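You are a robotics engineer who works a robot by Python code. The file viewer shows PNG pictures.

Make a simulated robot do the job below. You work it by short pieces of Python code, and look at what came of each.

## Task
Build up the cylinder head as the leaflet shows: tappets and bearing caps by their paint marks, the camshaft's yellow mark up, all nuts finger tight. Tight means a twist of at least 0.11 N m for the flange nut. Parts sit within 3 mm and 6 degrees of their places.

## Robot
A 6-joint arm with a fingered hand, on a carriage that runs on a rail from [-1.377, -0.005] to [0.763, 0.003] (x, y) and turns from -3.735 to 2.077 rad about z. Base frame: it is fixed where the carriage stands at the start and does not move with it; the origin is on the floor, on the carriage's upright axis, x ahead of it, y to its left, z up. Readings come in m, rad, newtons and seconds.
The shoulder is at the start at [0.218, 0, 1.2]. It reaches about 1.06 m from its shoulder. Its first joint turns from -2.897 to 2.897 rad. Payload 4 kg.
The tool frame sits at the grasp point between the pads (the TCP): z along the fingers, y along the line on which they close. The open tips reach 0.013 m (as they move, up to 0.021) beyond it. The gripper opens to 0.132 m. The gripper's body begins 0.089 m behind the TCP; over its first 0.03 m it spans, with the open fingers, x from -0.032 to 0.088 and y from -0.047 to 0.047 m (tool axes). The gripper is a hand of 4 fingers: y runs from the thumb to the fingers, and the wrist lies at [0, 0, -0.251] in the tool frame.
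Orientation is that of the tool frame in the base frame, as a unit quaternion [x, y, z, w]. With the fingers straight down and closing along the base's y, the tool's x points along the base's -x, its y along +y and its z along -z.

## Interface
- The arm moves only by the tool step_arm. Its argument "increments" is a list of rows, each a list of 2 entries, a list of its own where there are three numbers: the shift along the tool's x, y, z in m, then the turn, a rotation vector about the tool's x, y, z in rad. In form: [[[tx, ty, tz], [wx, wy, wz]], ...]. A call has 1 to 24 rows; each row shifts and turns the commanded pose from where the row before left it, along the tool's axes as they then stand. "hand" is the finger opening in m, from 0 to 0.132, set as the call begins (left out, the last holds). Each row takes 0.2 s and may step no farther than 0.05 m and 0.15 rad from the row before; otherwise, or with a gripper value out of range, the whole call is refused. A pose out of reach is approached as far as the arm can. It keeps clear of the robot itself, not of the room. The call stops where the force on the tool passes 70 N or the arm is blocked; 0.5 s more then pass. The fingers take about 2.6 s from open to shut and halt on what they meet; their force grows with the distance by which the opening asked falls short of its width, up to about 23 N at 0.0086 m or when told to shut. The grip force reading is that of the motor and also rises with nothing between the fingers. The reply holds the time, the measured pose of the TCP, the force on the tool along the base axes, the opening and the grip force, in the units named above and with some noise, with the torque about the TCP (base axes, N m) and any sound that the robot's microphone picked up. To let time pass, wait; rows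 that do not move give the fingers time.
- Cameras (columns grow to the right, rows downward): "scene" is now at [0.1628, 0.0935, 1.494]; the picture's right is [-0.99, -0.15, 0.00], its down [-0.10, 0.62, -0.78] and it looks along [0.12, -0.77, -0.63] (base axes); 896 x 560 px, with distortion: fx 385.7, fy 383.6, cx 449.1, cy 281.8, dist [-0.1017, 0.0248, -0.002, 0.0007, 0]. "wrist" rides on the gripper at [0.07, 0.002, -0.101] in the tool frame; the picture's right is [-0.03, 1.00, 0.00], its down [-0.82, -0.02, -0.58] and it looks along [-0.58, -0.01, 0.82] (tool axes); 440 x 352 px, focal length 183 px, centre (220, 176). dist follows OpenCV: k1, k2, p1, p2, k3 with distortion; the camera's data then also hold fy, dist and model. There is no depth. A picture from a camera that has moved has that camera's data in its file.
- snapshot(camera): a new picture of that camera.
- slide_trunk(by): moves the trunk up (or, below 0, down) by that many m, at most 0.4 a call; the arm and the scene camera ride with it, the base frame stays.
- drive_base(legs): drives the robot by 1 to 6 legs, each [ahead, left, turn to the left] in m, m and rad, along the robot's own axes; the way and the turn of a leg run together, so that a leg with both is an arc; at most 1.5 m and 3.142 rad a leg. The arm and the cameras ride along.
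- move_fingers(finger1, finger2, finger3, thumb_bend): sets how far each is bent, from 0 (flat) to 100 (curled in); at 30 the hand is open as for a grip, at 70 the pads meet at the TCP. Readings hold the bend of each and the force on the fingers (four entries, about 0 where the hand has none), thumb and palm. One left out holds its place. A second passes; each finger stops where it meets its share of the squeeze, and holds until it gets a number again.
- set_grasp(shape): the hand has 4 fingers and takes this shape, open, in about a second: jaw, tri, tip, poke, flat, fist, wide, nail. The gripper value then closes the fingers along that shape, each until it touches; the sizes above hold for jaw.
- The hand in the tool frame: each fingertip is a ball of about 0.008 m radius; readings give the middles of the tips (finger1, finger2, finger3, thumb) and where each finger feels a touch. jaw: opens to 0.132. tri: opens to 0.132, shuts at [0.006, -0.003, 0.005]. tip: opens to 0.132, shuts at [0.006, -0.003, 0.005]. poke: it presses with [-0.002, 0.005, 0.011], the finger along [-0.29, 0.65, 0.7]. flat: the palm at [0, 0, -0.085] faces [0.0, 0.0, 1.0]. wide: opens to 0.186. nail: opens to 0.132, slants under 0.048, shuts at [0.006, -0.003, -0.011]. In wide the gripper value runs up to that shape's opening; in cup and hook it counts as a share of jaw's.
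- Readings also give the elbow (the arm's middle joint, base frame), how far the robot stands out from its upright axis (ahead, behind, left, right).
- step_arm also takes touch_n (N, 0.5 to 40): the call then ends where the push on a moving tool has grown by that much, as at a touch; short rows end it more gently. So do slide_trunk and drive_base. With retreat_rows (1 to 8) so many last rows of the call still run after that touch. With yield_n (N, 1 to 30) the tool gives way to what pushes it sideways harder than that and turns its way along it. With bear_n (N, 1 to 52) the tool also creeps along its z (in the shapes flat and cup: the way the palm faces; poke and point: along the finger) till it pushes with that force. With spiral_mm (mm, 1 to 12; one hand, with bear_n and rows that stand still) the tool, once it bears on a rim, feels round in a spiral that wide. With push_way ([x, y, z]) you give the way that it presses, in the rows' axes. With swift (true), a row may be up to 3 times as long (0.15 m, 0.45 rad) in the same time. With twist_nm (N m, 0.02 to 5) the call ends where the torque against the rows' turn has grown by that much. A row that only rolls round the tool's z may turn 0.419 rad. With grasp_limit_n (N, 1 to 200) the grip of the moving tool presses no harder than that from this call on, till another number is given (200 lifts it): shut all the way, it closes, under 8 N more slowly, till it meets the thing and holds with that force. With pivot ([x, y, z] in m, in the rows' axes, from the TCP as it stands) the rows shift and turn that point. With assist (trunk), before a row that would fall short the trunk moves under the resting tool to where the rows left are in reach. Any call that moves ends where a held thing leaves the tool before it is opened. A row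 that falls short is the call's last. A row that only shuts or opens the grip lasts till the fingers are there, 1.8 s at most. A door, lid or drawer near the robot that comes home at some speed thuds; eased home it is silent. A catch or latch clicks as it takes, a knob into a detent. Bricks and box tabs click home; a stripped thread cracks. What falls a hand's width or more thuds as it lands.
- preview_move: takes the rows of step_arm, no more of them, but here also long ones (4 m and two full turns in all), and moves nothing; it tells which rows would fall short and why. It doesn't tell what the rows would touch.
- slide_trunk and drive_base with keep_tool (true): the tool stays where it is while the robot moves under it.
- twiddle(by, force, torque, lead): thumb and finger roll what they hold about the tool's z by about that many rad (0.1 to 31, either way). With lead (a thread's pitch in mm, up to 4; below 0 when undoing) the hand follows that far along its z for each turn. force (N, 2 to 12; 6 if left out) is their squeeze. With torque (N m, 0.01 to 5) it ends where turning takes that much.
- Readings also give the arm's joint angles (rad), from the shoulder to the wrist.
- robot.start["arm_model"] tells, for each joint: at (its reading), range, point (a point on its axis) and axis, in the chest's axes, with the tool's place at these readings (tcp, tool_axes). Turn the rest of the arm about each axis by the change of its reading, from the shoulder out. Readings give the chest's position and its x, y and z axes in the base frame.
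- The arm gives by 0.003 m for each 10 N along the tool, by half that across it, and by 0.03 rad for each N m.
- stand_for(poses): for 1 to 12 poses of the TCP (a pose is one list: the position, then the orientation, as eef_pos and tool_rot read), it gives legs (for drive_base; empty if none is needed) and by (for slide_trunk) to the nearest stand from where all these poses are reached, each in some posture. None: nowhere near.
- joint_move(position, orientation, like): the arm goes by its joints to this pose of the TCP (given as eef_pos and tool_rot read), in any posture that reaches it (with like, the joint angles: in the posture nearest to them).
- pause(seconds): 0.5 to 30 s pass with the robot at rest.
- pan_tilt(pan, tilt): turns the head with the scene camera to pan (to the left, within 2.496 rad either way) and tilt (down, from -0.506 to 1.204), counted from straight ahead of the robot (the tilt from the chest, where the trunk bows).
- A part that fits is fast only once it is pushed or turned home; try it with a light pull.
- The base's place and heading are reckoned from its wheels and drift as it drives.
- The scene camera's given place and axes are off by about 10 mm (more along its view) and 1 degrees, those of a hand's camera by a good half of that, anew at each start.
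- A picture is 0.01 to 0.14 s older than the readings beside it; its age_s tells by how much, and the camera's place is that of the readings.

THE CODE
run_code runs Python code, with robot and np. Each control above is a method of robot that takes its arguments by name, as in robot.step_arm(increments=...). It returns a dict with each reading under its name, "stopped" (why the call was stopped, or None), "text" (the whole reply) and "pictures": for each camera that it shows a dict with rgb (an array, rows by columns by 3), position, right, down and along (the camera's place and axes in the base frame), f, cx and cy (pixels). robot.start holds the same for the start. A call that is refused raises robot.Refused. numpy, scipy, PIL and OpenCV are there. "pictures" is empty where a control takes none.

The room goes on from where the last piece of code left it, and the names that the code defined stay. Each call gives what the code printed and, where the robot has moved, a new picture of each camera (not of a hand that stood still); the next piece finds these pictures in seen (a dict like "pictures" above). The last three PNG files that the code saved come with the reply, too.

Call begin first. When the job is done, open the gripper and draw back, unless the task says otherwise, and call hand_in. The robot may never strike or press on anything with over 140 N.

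Request:
begin()

```text
The code runs in /workdir/runs/start0.
time: 0.0
eef_pos: [0.6492, -0.1644, 1.1735]
tool_rot: [0.0, 1.0, -0.001, 0.0]
wrist_force: [-0.3, -0.8, 0.7]
torque: [-0.01, -0.04, 0.02]
width: 0.1319
grasp_force: 0.1
shape: jaw
bend: [30.0, 30.0, 30.0, 30.0]
finger forces: [0.1, 0.1, 0.0, 0.0, 0.0, 0.1]
fingertips: [[0.0183, 0.075, 0.005], [-0.0188, 0.0737, 0.0048], [-0.0179, -0.075, 0.0062], [0.0181, -0.074, 0.0048]]
joint angles: [0.363, 0.213, 0.0, 1.965, 0.0, 0.963, -1.934]
elbow: [0.3374, -0.045, 1.6084]
trunk travel left (down, up): [-0.515, 0.113]
robot x, y, heading: [-0.001, 0.0041, 0.001]
stands out: [0.994, 1.607, 0.238, 0.246]
chest position: [0.2182, 0.0003, 1.2004]
chest axes: [[1.0, 0.0, 0.0], [0.0, 1.0, 0.0], [0.0, 0.0, 1.0]]
head pan, tilt: [-1.419, 0.675]
at 0 s; pictures: scene, wrist
```

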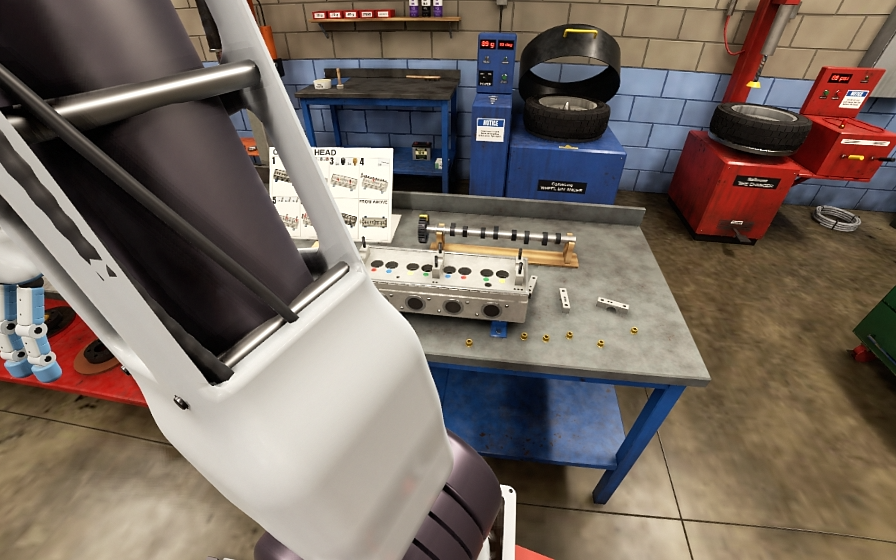

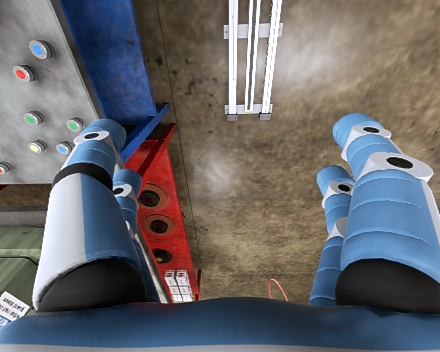

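```python
import json
s=robot.start
for k,v in s.items():
    if k=='pictures':
        for c,p in v.items():
            print(c,{a:(b if a!='rgb' else b.shape) for a,b in p.items()})
    else: print(k,v)
print([m for m in dir(robot) if not m.startswith('_')])
from PIL import Image
im=Image.fromarray(s['pictures']['scene']['rgb'])
im.crop((250,130,680,380)).resize((1720,1000),Image.LANCZOS).save('a.png')
```

```text
stopped None
text time: 0.0
eef_pos: [0.6492, -0.1644, 1.1735]
tool_rot: [0.0, 1.0, -0.001, 0.0]
wrist_force: [-0.3, -0.8, 0.7]
torque: [-0.01, -0.04, 0.02]
width: 0.1319
grasp_force: 0.1
shape: jaw
bend: [30.0, 30.0, 30.0, 30.0]
finger forces: [0.1, 0.1, 0.0, 0.0, 0.0, 0.1]
fingertips: [[0.0183, 0.075, 0.005], [-0.0188, 0.0737, 0.0048], [-0.0179, -0.075, 0.0062], [0.0181, -0.074, 0.0048]]
joint angles: [0.363, 0.213, 0.0, 1.965, 0.0, 0.963, -1.934]
elbow: [0.3374, -0.045, 1.6084]
trunk travel left (down, up): [-0.515, 0.113]
robot x, y, heading: [-0.001, 0.0041, 0.001]
stands out: [0.994, 1.607, 0.238, 0.246]
chest position: [0.2182, 0.0003, 1.2004]
chest axes: [[1.0, 0.0, 0.0], [0.0, 1.0, 0.0], [0.0, 0.0, 1.0]]
head pan, tilt: [-1.419, 0.675]
time 0.0
eef_pos [0.6492, -0.1644, 1.1735]
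tool_rot [0.0, 1.0, -0.001, 0.0]
wrist_force [-0.3, -0.8, 0.7]
torque [-0.01, -0.04, 0.02]
width 0.1319
grasp_force 0.1
shape jaw
bend [30.0, 30.0, 30.0, 30.0]
finger forces [0.1, 0.1, 0.0, 0.0, 0.0, 0.1]
fingertips [[0.0183, 0.075, 0.005], [-0.0188, 0.0737, 0.0048], [-0.0179, -0.075, 0.0062], [0.0181, -0.074, 0.0048]]
joint angles [0.363, 0.213, 0.0, 1.965, 0.0, 0.963, -1.934]
elbow [0.3374, -0.045, 1.6084]
trunk travel left (down, up) [-0.515, 0.113]
robot x, y, heading [-0.001, 0.0041, 0.001]
stands out [0.994, 1.607, 0.238, 0.246]
chest position [0.2182, 0.0003, 1.2004]
chest axes [[1.0, 0.0, 0.0], [0.0, 1.0, 0.0], [0.0, 0.0, 1.0]]
head pan, tilt [-1.419, 0.675]
scene {'position': array([0.1628, 0.0935, 1.494 ]), 'right': array([-0.9884, -0.152 ,  0.    ]), 'down': array([-0.0951,  0.6182, -0.7803]), 'along': array([ 0.1186, -0.7712, -0.6254]), 'f': 385.7, 'cx': 449.1, 'cy': 281.8, 'fy': 383.6, 'dist': array([-0.1017,  0.0248, -0.002 ,  0.0007,  0.    ]), 'model': 'radial', 'age_s': 0.097, 'rgb': (560, 896, 3)}
wrist {'position': array([ 0.579 , -0.1617,  1.275 ]), 'right': array([ 2.520e-02,  9.997e-01, -7.000e-04]), 'down': array([ 0.8164, -0.0201,  0.5772]), 'along': array([ 0.5769, -0.0151, -0.8167]), 'f': 182.6, 'cx': 220.0, 'cy': 176.0, 'age_s': 0.116, 'rgb': (352, 440, 3)}
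arm_model {'at': [0.36303, 0.21258, 0.0, 1.96507, 0.0, 0.96412, -1.93382], 'range': [[-2.86234, 2.86234], [-1.46608, 2.05949], [0.0, 0.0], [0.03491, 2.56563], [-2.86234, 2.86234], [-2.00713, 2.00713], [-3.00197, 3.00197]], 'point': [[0.0, 0.0, -0.1625], [0.0, 0.0, 0.0], [0.0251, -0.0095, 0.1243], [0.1202, -0.0456, 0.406], [0.2339, -0.0888, 0.3703], [0.4303, -0.1634, 0.2245], [0.4303, -0.1634, 0.1545]], 'axis': [[0.0, 0.0, -1.0], [0.355, 0.9349, 0.0], [0.0, 0.0, 0.0], [0.355, 0.9349, 0.0], [0.768, -0.2917, -0.5702], [0.355, 0.9349, -0.0001], [-0.0001, 0.0, -1.0]], 'slides': [False, False, False, False, False, False, False], 'tcp': [0.4303, -0.1634, -0.0268], 'tool_axes': [[-1.0, -0.0001, 0.0001], [-0.0001, 1.0, 0.0], [-0.0001, 0.0, -1.0]]}
['Refused', 'start']
at 0 s; pictures: a.png
```

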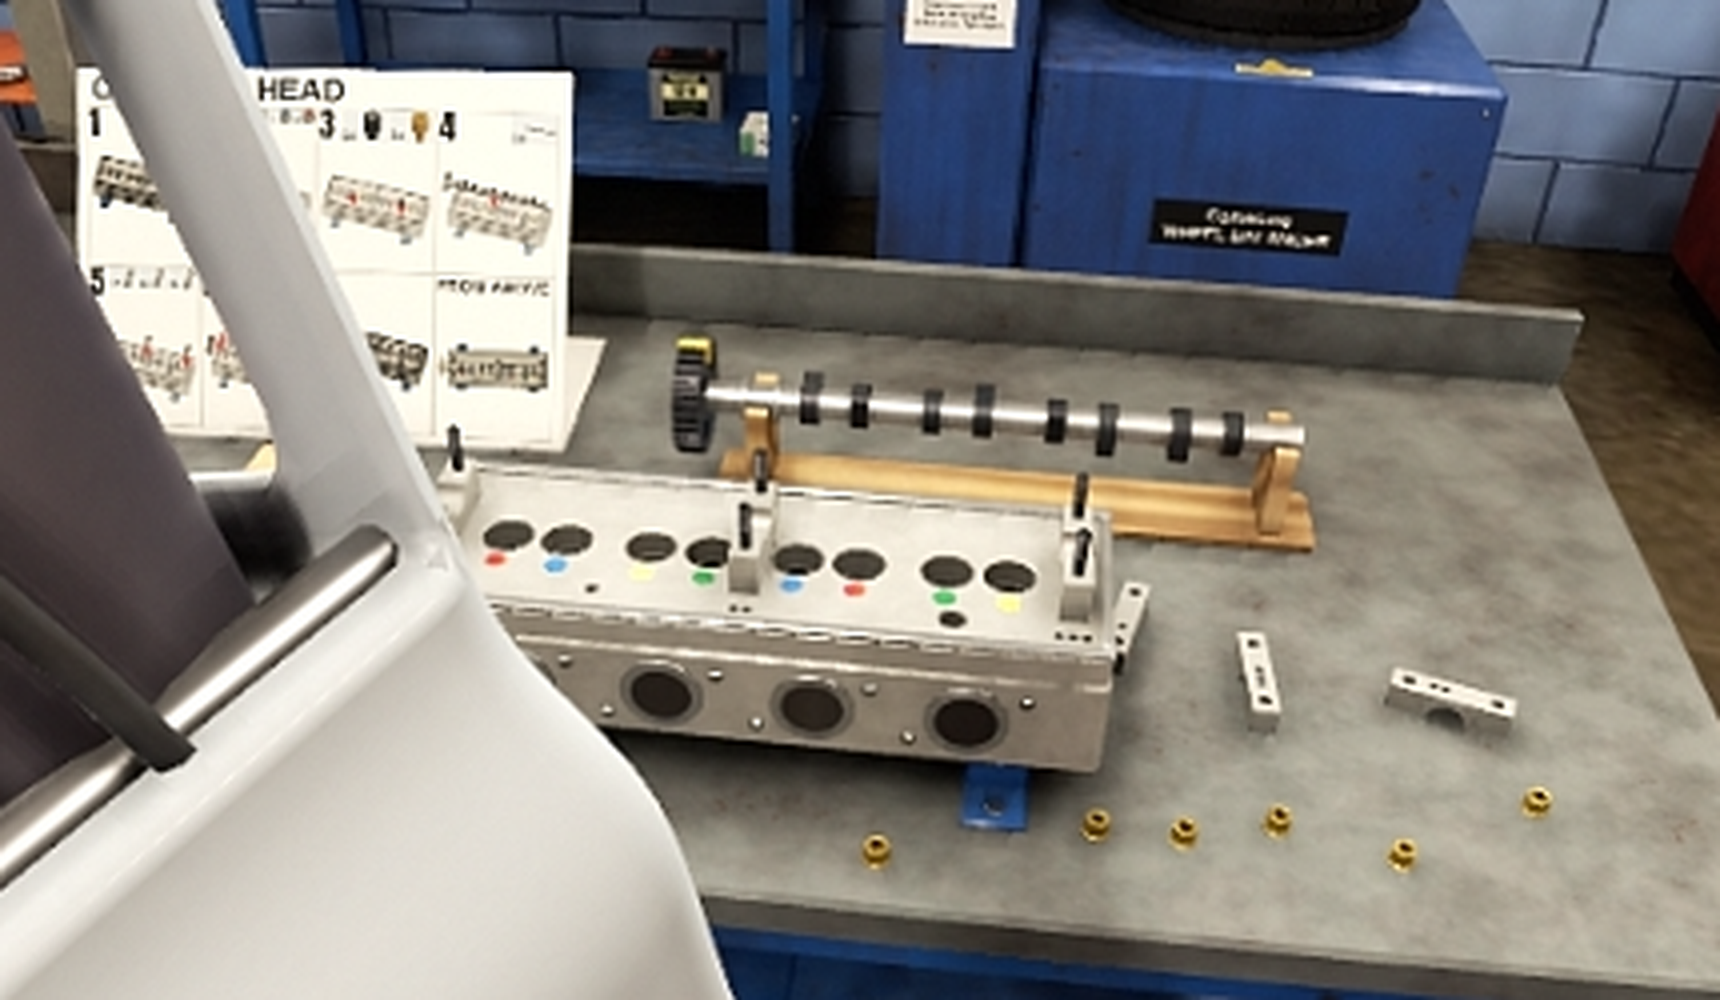

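```python
import cv2, time, pickle
from scipy.spatial.transform import Rotation as Rot
from PIL import Image, ImageDraw
np.set_printoptions(precision=4,suppress=True,linewidth=160)
ST={'r':robot.start}
def upd(r):
    if 'eef_pos' in r: ST['r']=r
    return r
def pose():
    r=ST['r']; return np.array(r['eef_pos']),Rot.from_quat(r['tool_rot']).as_matrix()
def brief(r=None):
    r=r or ST['r']
    R=Rot.from_quat(r['tool_rot']).as_matrix()
    print('t',r['time'],'pos',r['eef_pos'],'z',R[:,2].round(3),'y',R[:,1].round(3),'F',r['wrist_force'],'T',r['torque'],'w',r['width'],'gf',r['grasp_force'],'stop',r['stopped'])
def snap(c):
    r=robot.snapshot(camera=c); return r['pictures'][c]
def crop(p,box,name,scale=None):
    im=Image.fromarray(p['rgb']).crop(box)
    if scale is None: scale=min(1500/im.width,1000/im.height)
    im.resize((int(im.width*scale),int(im.height*scale)),Image.BICUBIC).save(name)
r=upd(robot.drive_base(legs=[[0.5,0,0]]))
print(r['text'])
r=upd(robot.pan_tilt(pan=-1.75,tilt=0.72))
print(r['text'])
```

```text
time: 3.1
eef_pos: [1.1526, -0.1626, 1.1736]
tool_rot: [0.0, 1.0, -0.001, 0.0]
wrist_force: [0.9, -0.1, -0.5]
torque: [-0.03, 0.01, 0.0]
width: 0.1319
grasp_force: 0.1
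shape: jaw
bend: [30.0, 30.0, 30.0, 30.0]
finger forces: [0.0, 0.0, 0.0, 0.1, 0.0, 0.1]
fingertips: [[0.0183, 0.075, 0.005], [-0.0188, 0.0737, 0.0048], [-0.0179, -0.075, 0.0062], [0.0181, -0.074, 0.0048]]
joint angles: [0.363, 0.213, 0.0, 1.965, 0.0, 0.965, -1.934]
elbow: [0.8442, -0.0468, 1.606]
trunk travel left (down, up): [-0.515, 0.113]
robot x, y, heading: [0.5046, 0.0054, -0.003]
stands out: [0.707, 2.112, 0.238, 0.246]
chest position: [0.7232, 0.002, 1.2009]
chest axes: [[1.0, 0.0, 0.0001], [0.0, 1.0, 0.0], [-0.0001, 0.0, 1.0]]
head pan, tilt: [-1.419, 0.675]
time: 4.3
eef_pos: [1.1528, -0.1627, 1.1725]
tool_rot: [0.0, 1.0, -0.001, 0.0]
wrist_force: [0.9, 0.3, -0.1]
torque: [-0.02, 0.04, -0.01]
width: 0.1319
grasp_force: 0.1
shape: jaw
bend: [30.0, 30.0, 30.0, 30.0]
finger forces: [0.1, 0.1, 0.0, 0.0, 0.0, 0.1]
fingertips: [[0.0183, 0.075, 0.005], [-0.0188, 0.0737, 0.0048], [-0.0179, -0.075, 0.0062], [0.0181, -0.074, 0.0048]]
joint angles: [0.363, 0.213, 0.0, 1.965, 0.0, 0.963, -1.934]
elbow: [0.8442, -0.0468, 1.606]
trunk travel left (down, up): [-0.515, 0.113]
robot x, y, heading: [0.505, 0.0054, -0.003]
stands out: [0.707, 2.112, 0.237, 0.246]
chest position: [0.7223, 0.002, 1.2004]
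chest axes: [[1.0, 0.0, 0.0], [0.0, 1.0, 0.0], [0.0, 0.0, 1.0]]
head pan, tilt: [-1.751, 0.721]
at 4 s; pictures: scene, wrist
```

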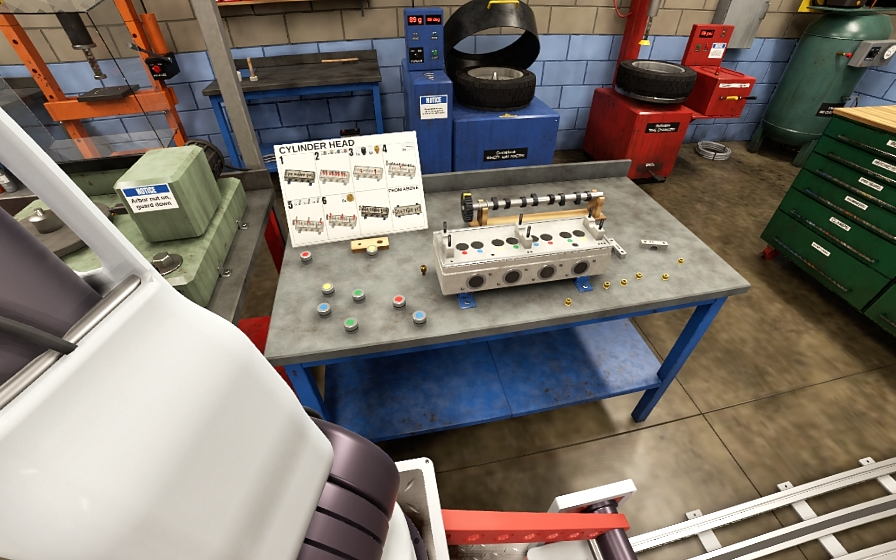

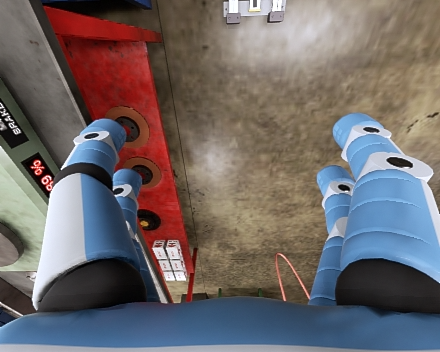

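```python
def avg(c,n=6):
    ps=[snap(c) for i in range(n)]
    p=dict(ps[-1]); p['rgb']=np.mean([q['rgb'].astype(float) for q in ps],0).round().astype(np.uint8)
    for k in ['position','right','down','along']: p[k]=np.mean([q[k] for q in ps],0)
    return p
S1=avg('scene')
print({a:b for a,b in S1.items() if a!='rgb'})
crop(S1,(265,120,440,260),'a.png',8)
crop(S1,(280,225,480,345),'b.png',8)
crop(S1,(420,180,700,320),'c.png',6)
print(ST['r']['time'])
```

```text
{'position': array([0.6359, 0.0977, 1.4896]), 'right': array([-0.984 ,  0.1782,  0.    ]), 'down': array([ 0.1177,  0.6499, -0.7509]), 'along': array([-0.1338, -0.7389, -0.6604]), 'f': 385.7, 'cx': 449.1, 'cy': 281.8, 'fy': 383.6, 'dist': array([-0.1017,  0.0248, -0.002 ,  0.0007,  0.    ]), 'model': 'radial', 'age_s': 0.101}
4.3
at 4 s; pictures: a.png, b.png, c.png
```

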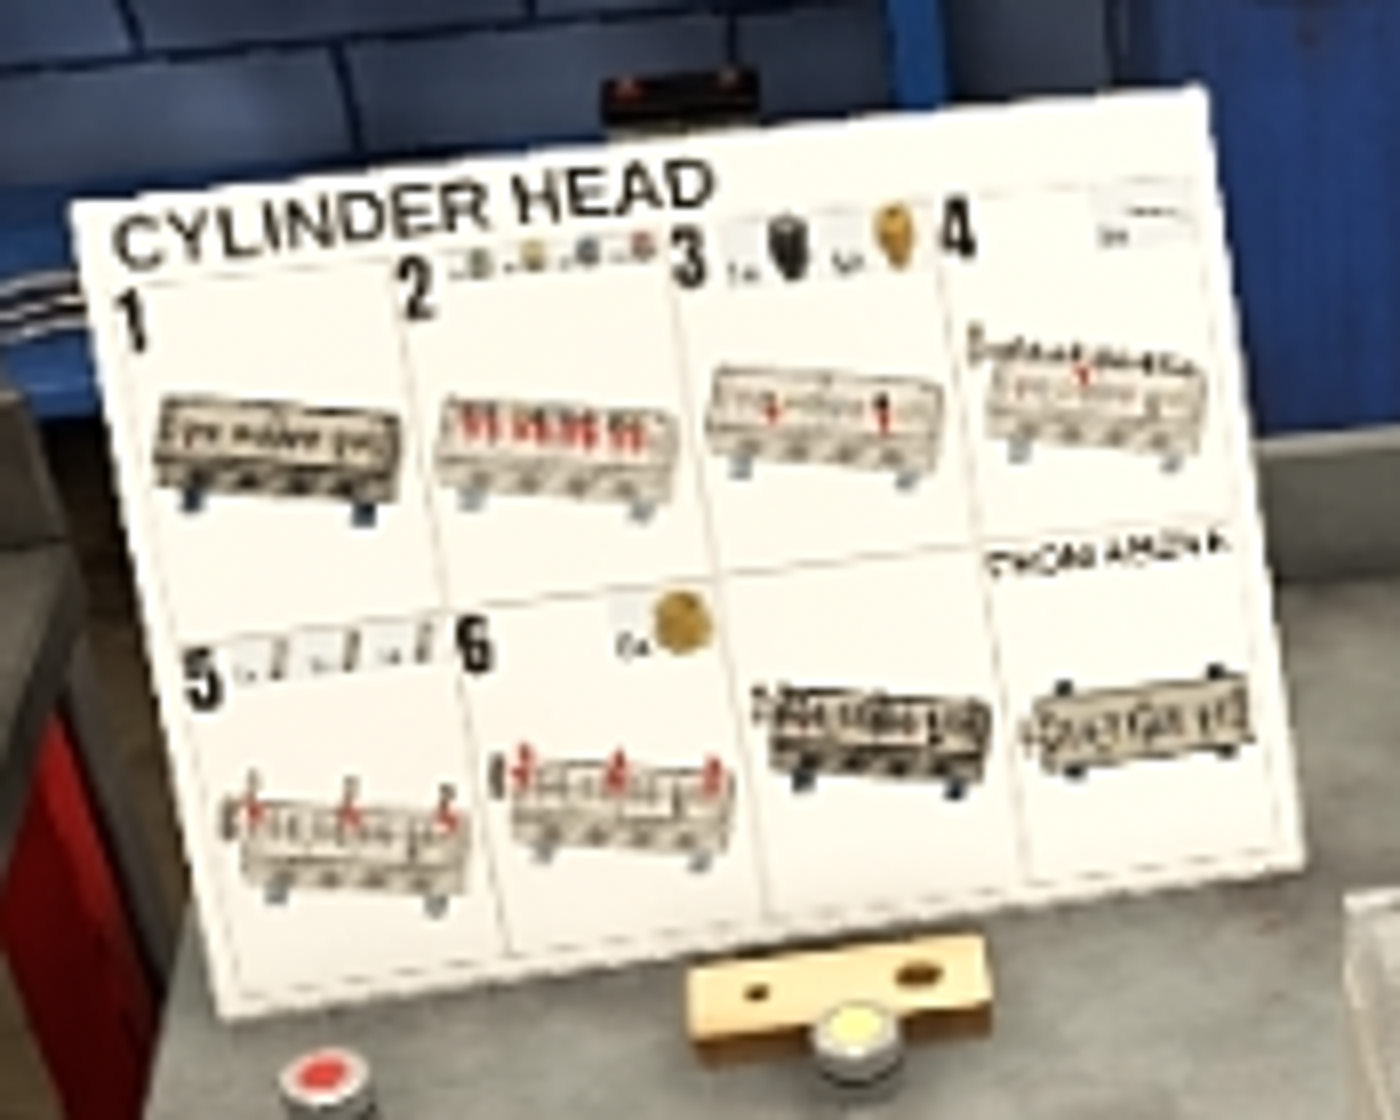

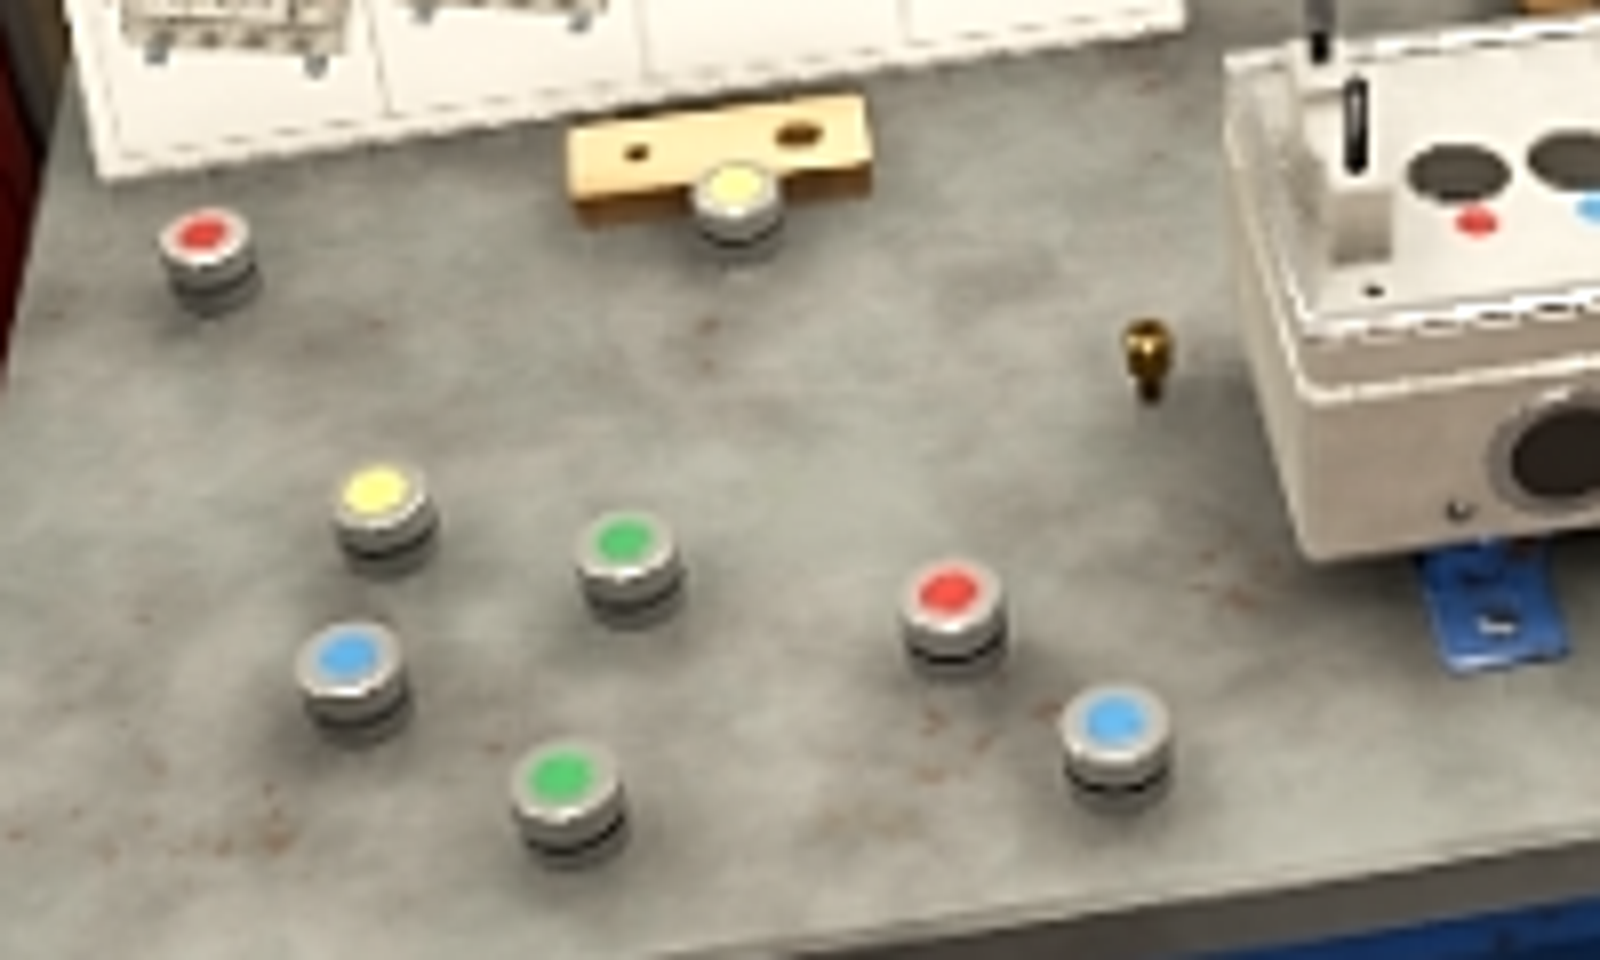

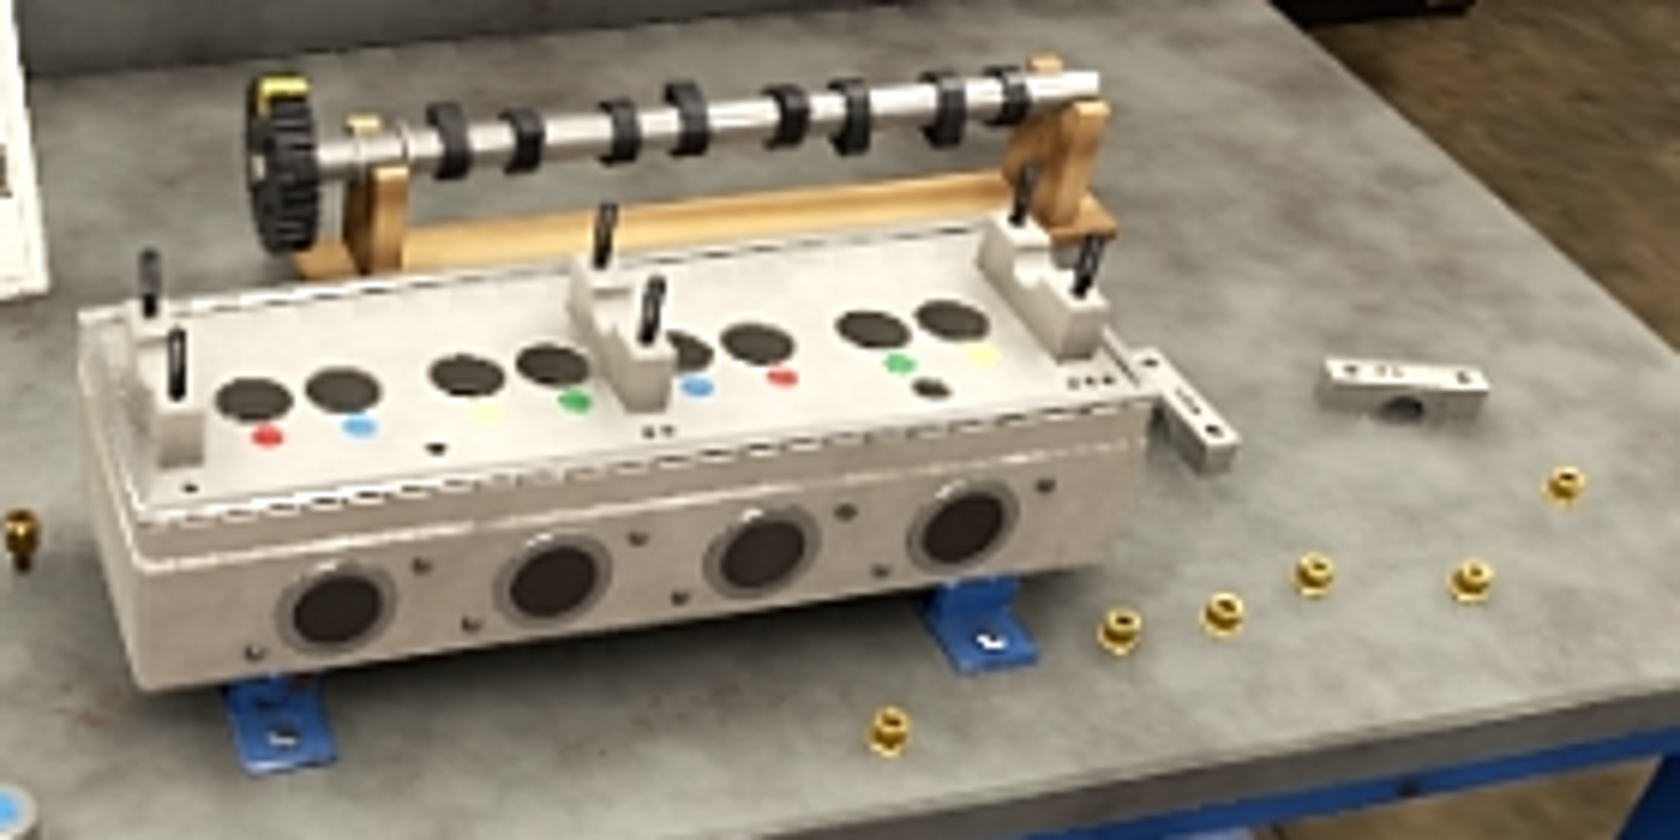

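```python
def ray(p,u,v):
    if 'dist' in p:
        K=np.array([[p['f'],0,p['cx']],[0,p['fy'],p['cy']],[0,0,1]])
        x,y=cv2.undistortPointsIter(np.array([[[u,v]]],float),K,np.array(p['dist']),None,None,(3,50,1e-9))[0,0]
    else:
        x=(u-p['cx'])/p['f']; y=(v-p['cy'])/p['f']
    d=x*np.array(p['right'])+y*np.array(p['down'])+np.array(p['along'])
    return np.array(p['position']),d/np.linalg.norm(d)
def onz(p,u,v,z):
    o,d=ray(p,u,v); return o+d*(z-o[2])/d[2]
def proj(p,X):
    d=np.array(X)-p['position']; x=d@p['right']; y=d@p['down']; z=d@p['along']
    x/=z;y/=z
    if 'dist' in p:
        k1,k2,p1,p2,k3=p['dist']; r2=x*x+y*y; k=1+k1*r2+k2*r2*r2
        x,y=x*k+2*p1*x*y+p2*(r2+2*x*x),y*k+p1*(r2+2*y*y)+2*p2*x*y
        return np.array([p['f']*x+p['cx'],p['fy']*y+p['cy']])
    return np.array([p['f']*x+p['cx'],p['f']*y+p['cy']])
def tri(obs):
    A=np.zeros((3,3));b=np.zeros(3);rs=[]
    for p,u,v in obs:
        o,d=ray(p,u,v); M=np.eye(3)-np.outer(d,d); A+=M;b+=M@o; rs.append((o,M))
    X=np.linalg.solve(A,b)
    return X,[round(float(np.linalg.norm(M@(X-o))),4) for o,M in rs]
S0=robot.start['pictures']['scene']
def a0(x,y): return (S0,250+x/4-.5,130+y/4-.5)
def a1(x,y): return (S1,420+x/6-.5,180+y/6-.5)
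for n,o in dict(red1=[a0(495,558),a1(267,436)],blue2=[a0(555,566),a1(360,427)],green7=[a0(944,598),a1(899,363)],yel8=[a0(1009,604),a1(984,355)],
   bolt=[a0(993,806),a1(990,640)],nut1=[a0(877,848),a1(890,722)],nut6=[a0(1538,797),a1(1567,477)],camend=[a0(1303,436),a1(1098,83)],mark=[a0(697,346),a1(283,90)],
   stud=[a0(1083,530),a1(1097,236)],studb=[a0(1082,475),a1(1029,166)]).items():
    print(n,*tri(o))
for n,uv in dict(c1=(264,358),c2=(750,285),leafL=(292,247),leafR=(428,228),block=(370,243),brass=(423,270)).items():
    print(n,onz(S1,*uv,0.85))
```

```text
red1 [ 0.4659 -0.636   0.9224] [0.0018, 0.0018]
blue2 [ 0.4271 -0.6355  0.9215] [0.0023, 0.0023]
green7 [ 0.187  -0.6424  0.9196] [0.0023, 0.0023]
yel8 [ 0.1479 -0.6413  0.9203] [0.002, 0.002]
bolt [ 0.1451 -0.5814  0.807 ] [0.0015, 0.0015]
nut1 [ 0.2119 -0.5375  0.8075] [0.003, 0.003]
nut6 [-0.198  -0.6399  0.8067] [0.0027, 0.0027]
camend [-0.0614 -0.9207  0.8859] [0.0017, 0.0017]
mark [ 0.397  -0.9225  0.9205] [0.0016, 0.0016]
stud [ 0.1104 -0.6409  0.9784] [0.001, 0.001]
studb [ 0.1113 -0.7018  0.9765] [0.0013, 0.0013]
c1 [ 0.9317 -0.4471  0.85  ]
c2 [-0.2697 -0.4622  0.85  ]
leafL [ 0.921  -0.8461  0.85  ]
leafR [ 0.5248 -0.8704  0.85  ]
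block [ 0.6985 -0.8239  0.85  ]
brass [ 0.5648 -0.676   0.85  ]
at 4 s; pictures: none, as the robot has not moved
```

```python
r=upd(robot.drive_base(legs=[[-0.3,0,0]]))
r=upd(robot.pan_tilt(pan=1.8,tilt=0.8))
p=snap('scene'); crop(p,(0,0,896,560),'a.png',1)
print({a:b for a,b in p.items() if a!='rgb'})
r=upd(robot.pan_tilt(pan=0.0,tilt=0.7))
p=snap('scene');print({a:b for a,b in p.items() if a!='rgb'})
print(r['text'])
```

```text
{'position': array([0.332 , 0.2797, 1.4823]), 'right': array([0.9742, 0.2259, 0.    ]), 'down': array([ 0.162 , -0.6988, -0.6968]), 'along': array([-0.1574,  0.6788, -0.7173]), 'f': 385.7, 'cx': 449.1, 'cy': 281.8, 'fy': 383.6, 'dist': array([-0.1017,  0.0248, -0.002 ,  0.0007,  0.    ]), 'model': 'radial', 'age_s': 0.109}
{'position': array([0.4491, 0.1909, 1.4917]), 'right': array([ 0.0003, -1.    ,  0.    ]), 'down': array([-0.6441, -0.0002, -0.765 ]), 'along': array([ 0.765 ,  0.0003, -0.6441]), 'f': 385.7, 'cx': 449.1, 'cy': 281.8, 'fy': 383.6, 'dist': array([-0.1017,  0.0248, -0.002 ,  0.0007,  0.    ]), 'model': 'radial', 'age_s': 0.105}
time: 12.0
eef_pos: [0.8525, -0.163, 1.1732]
tool_rot: [0.0, 1.0, -0.001, 0.0]
wrist_force: [-0.2, -0.2, -0.7]
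torque: [-0.01, 0.0, -0.02]
width: 0.1319
grasp_force: 0.1
shape: jaw
bend: [30.0, 30.0, 30.0, 30.0]
finger forces: [0.1, 0.1, 0.1, 0.0, 0.1, 0.1]
fingertips: [[0.0183, 0.075, 0.005], [-0.0188, 0.0737, 0.0048], [-0.0179, -0.075, 0.0062], [0.0181, -0.074, 0.0048]]
joint angles: [0.363, 0.213, 0.0, 1.965, 0.0, 0.963, -1.934]
elbow: [0.5434, -0.0462, 1.6067]
trunk travel left (down, up): [-0.515, 0.113]
robot x, y, heading: [0.205, 0.0019, 0.006]
stands out: [0.789, 1.812, 0.248, 0.246]
chest position: [0.4236, 0.0012, 1.2013]
chest axes: [[1.0, 0.0002, 0.0], [-0.0002, 1.0, 0.0], [0.0, 0.0, 1.0]]
head pan, tilt: [0.0, 0.7]
at 12 s; pictures: scene, wrist, a.png
```

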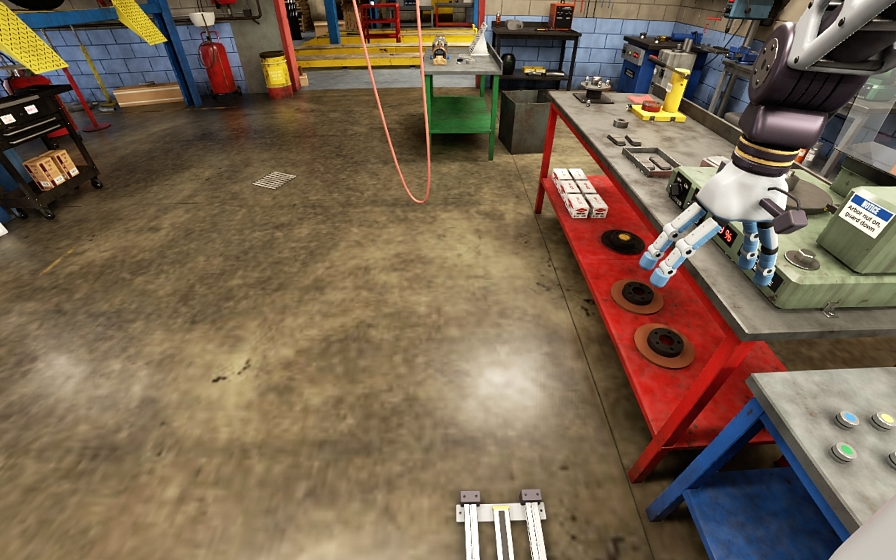

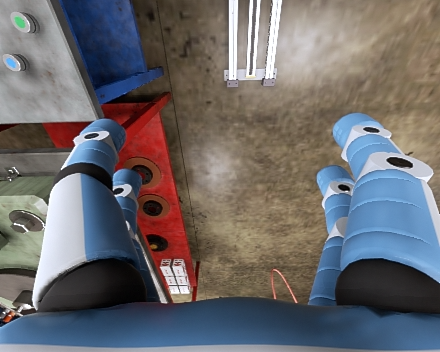

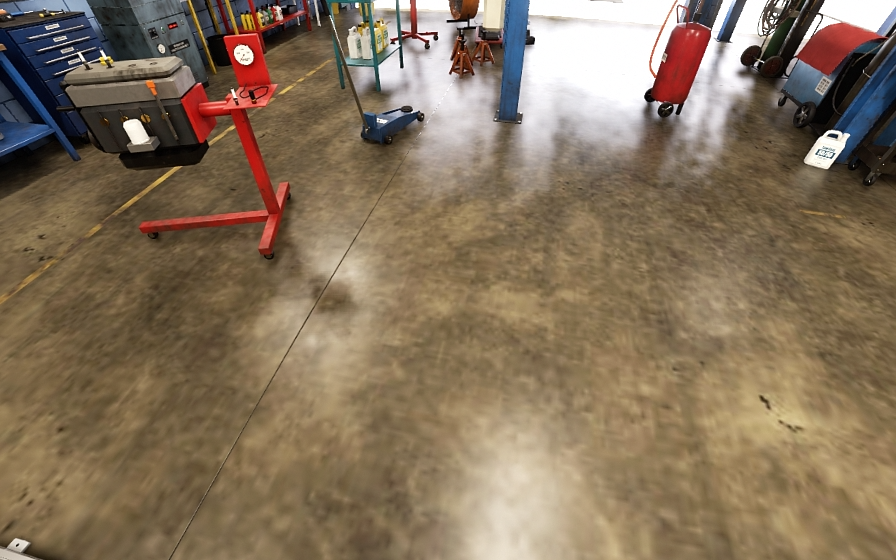

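```python
r=upd(robot.drive_base(legs=[[0,0,-1.575]]))
r=upd(robot.pan_tilt(pan=0.0,tilt=0.85))
print(r['text'])
```

```text
time: 17.1
eef_pos: [0.0482, -0.6484, 1.1726]
tool_rot: [0.704, 0.71, 0.0, 0.0]
wrist_force: [0.5, 0.8, 0.1]
torque: [0.01, -0.01, -0.02]
width: 0.1319
grasp_force: 0.0
shape: jaw
bend: [30.0, 30.0, 30.0, 30.0]
finger forces: [0.0, 0.1, 0.0, 0.0, 0.0, 0.1]
fingertips: [[0.0183, 0.075, 0.005], [-0.0188, 0.0737, 0.0048], [-0.0179, -0.075, 0.0062], [0.0181, -0.074, 0.0048]]
joint angles: [0.363, 0.213, 0.0, 1.965, 0.0, 0.963, -1.934]
elbow: [0.1631, -0.3374, 1.6062]
trunk travel left (down, up): [-0.515, 0.113]
robot x, y, heading: [0.2087, 0.0007, -1.564]
stands out: [0.707, 0.3, 0.788, 1.813]
chest position: [0.2079, -0.2176, 1.2017]
chest axes: [[0.0095, -1.0, 0.0], [1.0, 0.0095, 0.0], [0.0, 0.0, 1.0]]
head pan, tilt: [0.0, 0.852]
at 17 s; pictures: scene, wrist
```

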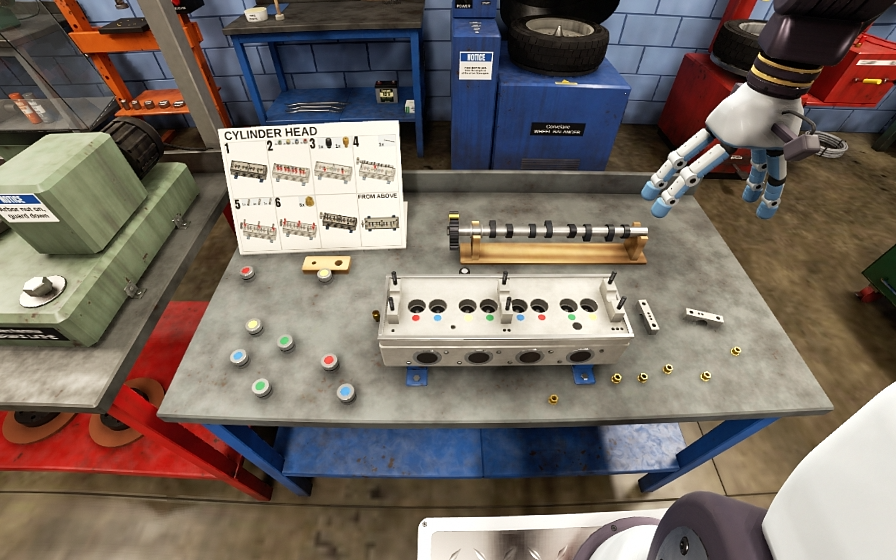

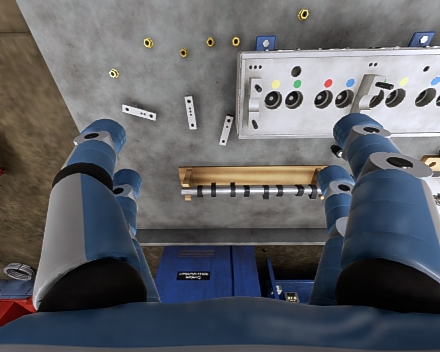

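```python
S2=avg('scene'); W2=avg('wrist')
print({a:b for a,b in S2.items() if a!='rgb'})
crop(S2,(210,115,420,260),'a.png',7)
crop(S2,(355,200,755,420),'b.png',4.4)
crop(W2,(90,0,440,220),'c.png',4.5)
```

```text
{'position': array([ 0.3978, -0.2333,  1.4777]), 'right': array([-1.    , -0.0096,  0.    ]), 'down': array([-0.0072,  0.7522, -0.6589]), 'along': array([ 0.0063, -0.6589, -0.7522]), 'f': 385.7, 'cx': 449.1, 'cy': 281.8, 'fy': 383.6, 'dist': array([-0.1017,  0.0248, -0.002 ,  0.0007,  0.    ]), 'model': 'radial', 'age_s': 0.11}
at 17 s; pictures: a.png, b.png, c.png
```

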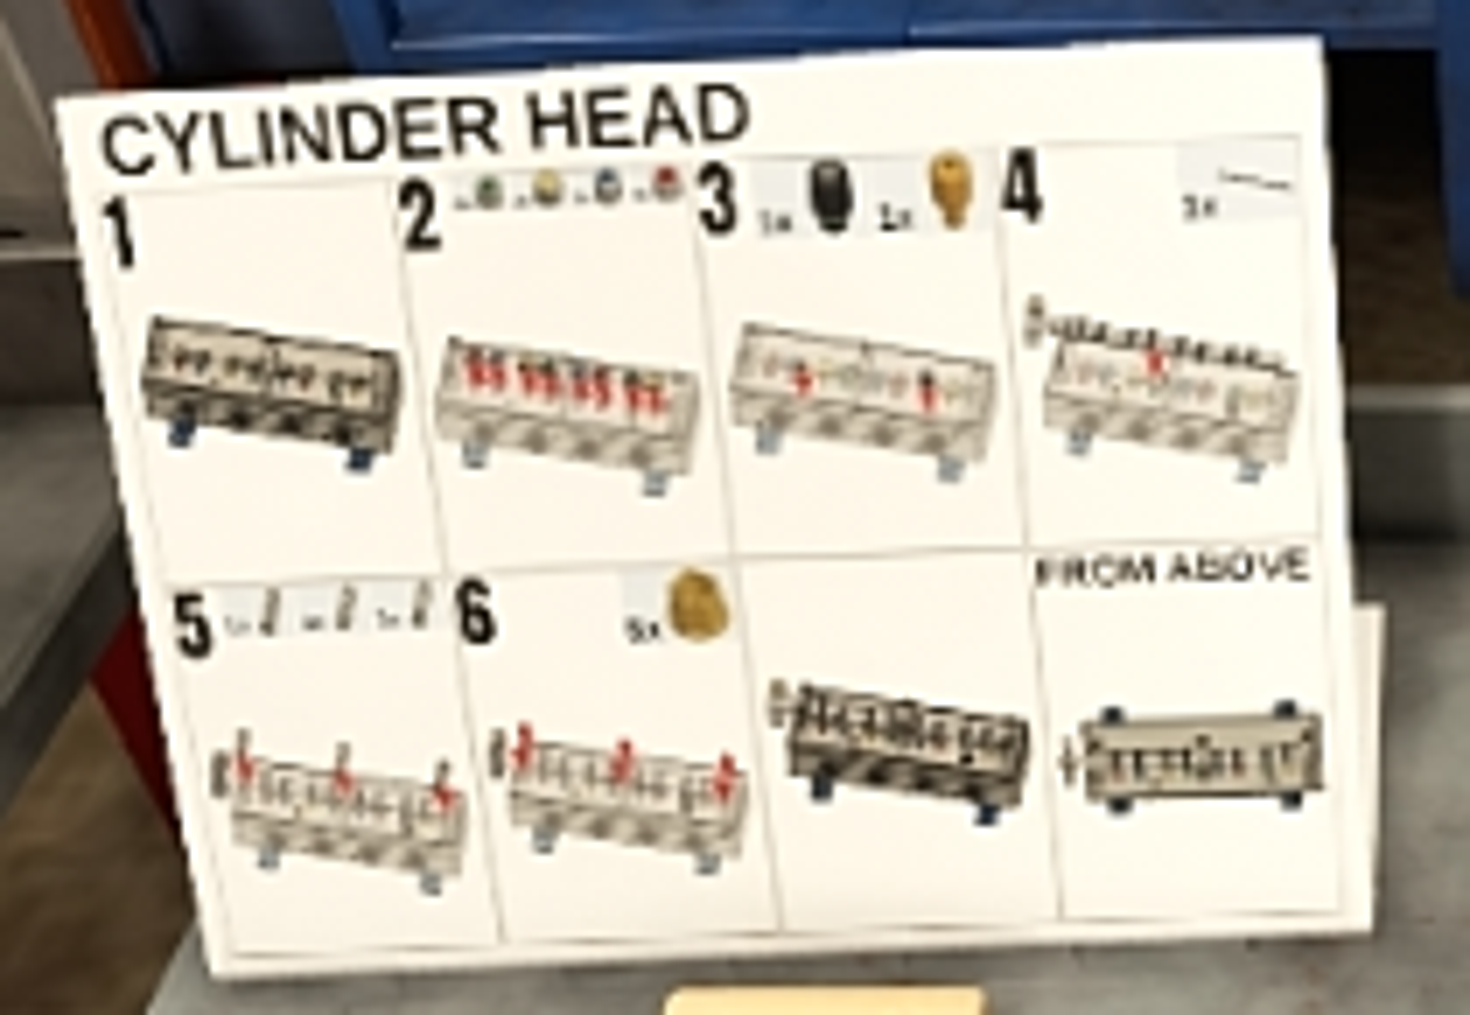

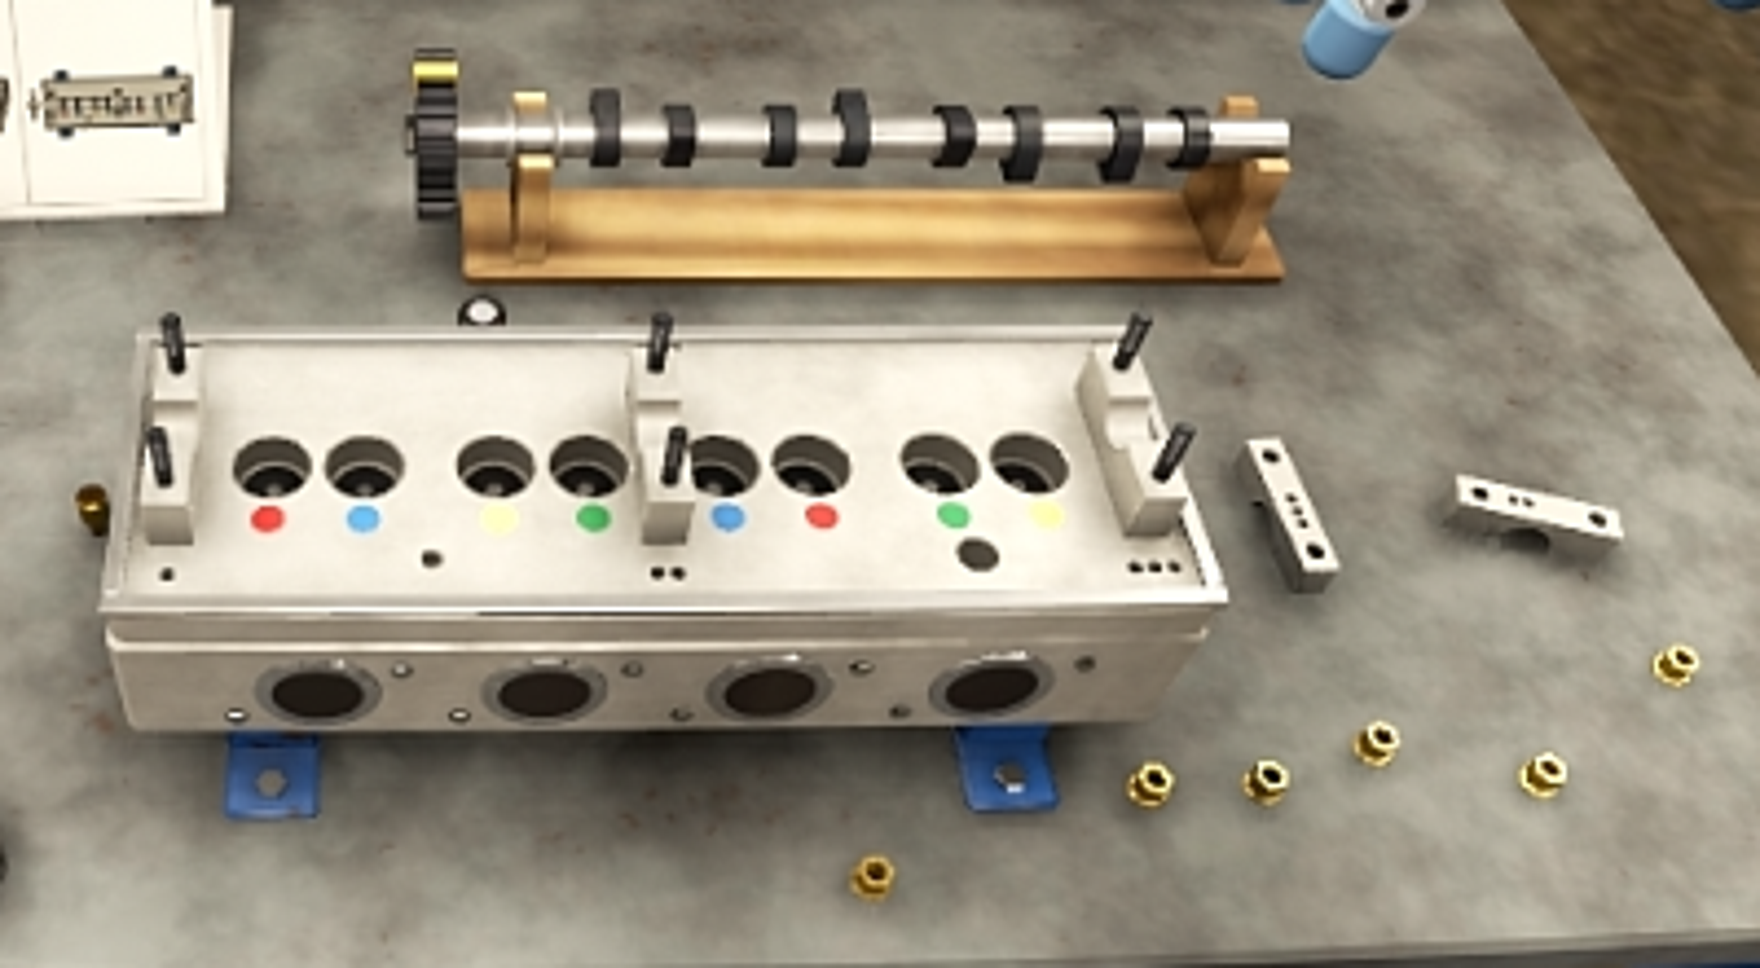

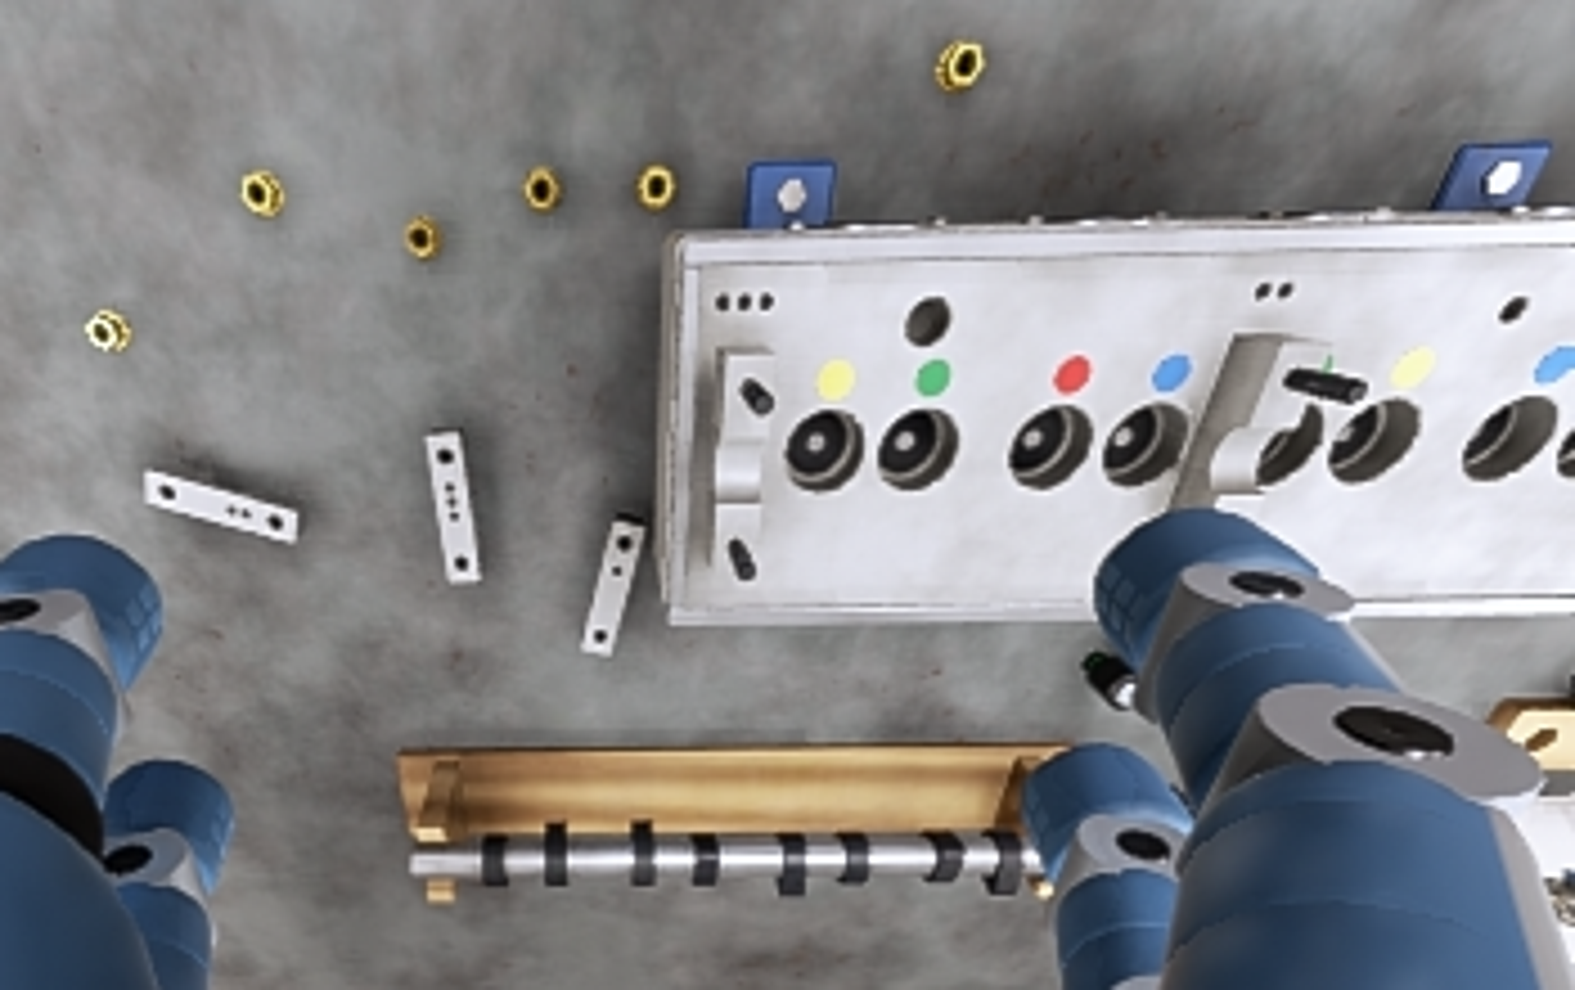

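```python
def b1(x,y): return (S1,265+x/8-.5,120+y/8-.5)
def b2(x,y): return (S2,210+x/7-.5,115+y/7-.5)
LF={}
for n,o in dict(TL=[b1(70,203),b2(55,100)],TR=[b1(1205,87),b2(1322,37)],BL=[b1(222,1020),b2(213,977)],BR=[b1(1305,865),b2(1372,932)]).items():
    LF[n]=tri(o)[0];print(n,*tri(o))
def Rdown(yaw=0.,tilt=0.):
    # yaw 0: tool x along +Y (camera on robot side), tool y along +X. yaw about world z. tilt: about tool y
    R=np.array([[0,1,0],[1,0,0],[0,0,-1.]])
    return Rot.from_euler('z',yaw).as_matrix()@R@Rot.from_euler('y',tilt).as_matrix()
def rows_to(p0,R0,p1,R1,step=0.04,rstep=0.13,n=None):
    rv=Rot.from_matrix(R0.T@R1).as_rotvec()
    if n is None: n=max(1,int(np.ceil(max(np.linalg.norm(p1-p0)/step,np.linalg.norm(rv)/rstep))))
    rows=[];R=R0.copy();dR=Rot.from_rotvec(rv/n).as_matrix()
    for i in range(n):
        rows.append([list(map(float,R.T@(p1-p0)/n)),list(map(float,rv/n))]); R=R@dR
    return rows
def step(rows,**kw):
    r=upd(robot.step_arm(increments=rows,**kw)); return r
Z0=[[0,0,0],[0,0,0]]
def go(p,R=None,step_=0.04,rstep=0.13,**kw):
    p0,R0=pose(); p=np.array(p,float)
    if R is None: R=R0
    rows=rows_to(p0,R0,p,R,step_,rstep)
    for i in range(0,len(rows),24):
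        r=step(rows[i:i+24],**kw)
        if r['stopped']: print('STOP',r['stopped']); break
    return r
def prev(p,R):
    p0,R0=pose(); return robot.preview_move(increments=rows_to(p0,R0,np.array(p,float),R,n=6))['text']
print(prev([0.6,-0.7,1.15],Rdown()))
print(robot.stand_for(poses=[[0.75,-0.85,1.0,*Rot.from_matrix(Rdown()).as_quat()],[0.85,-0.5,0.82,*Rot.from_matrix(Rdown()).as_quat()],[0.15,-0.66,0.95,*Rot.from_matrix(Rdown()).as_quat()]])['text'])
```

```text
TL [ 0.9497 -1.0652  1.0687] [0.0006, 0.0006]
TR [ 0.5255 -1.1032  1.0629] [0.0012, 0.0012]
BL [ 0.94   -0.912   0.8048] [0.0004, 0.0004]
BR [ 0.5164 -0.941   0.803 ] [0.0022, 0.0022]
every row is in reach
fingertips at the last pose, as now bent (base frame): [[0.674, -0.682, 1.146], [0.674, -0.718, 1.146], [0.526, -0.718, 1.146], [0.526, -0.682, 1.146]]
legs: [[0.0015, 0.2953, 0.0]]
by: -0.1
at 17 s; pictures: scene, wrist
```

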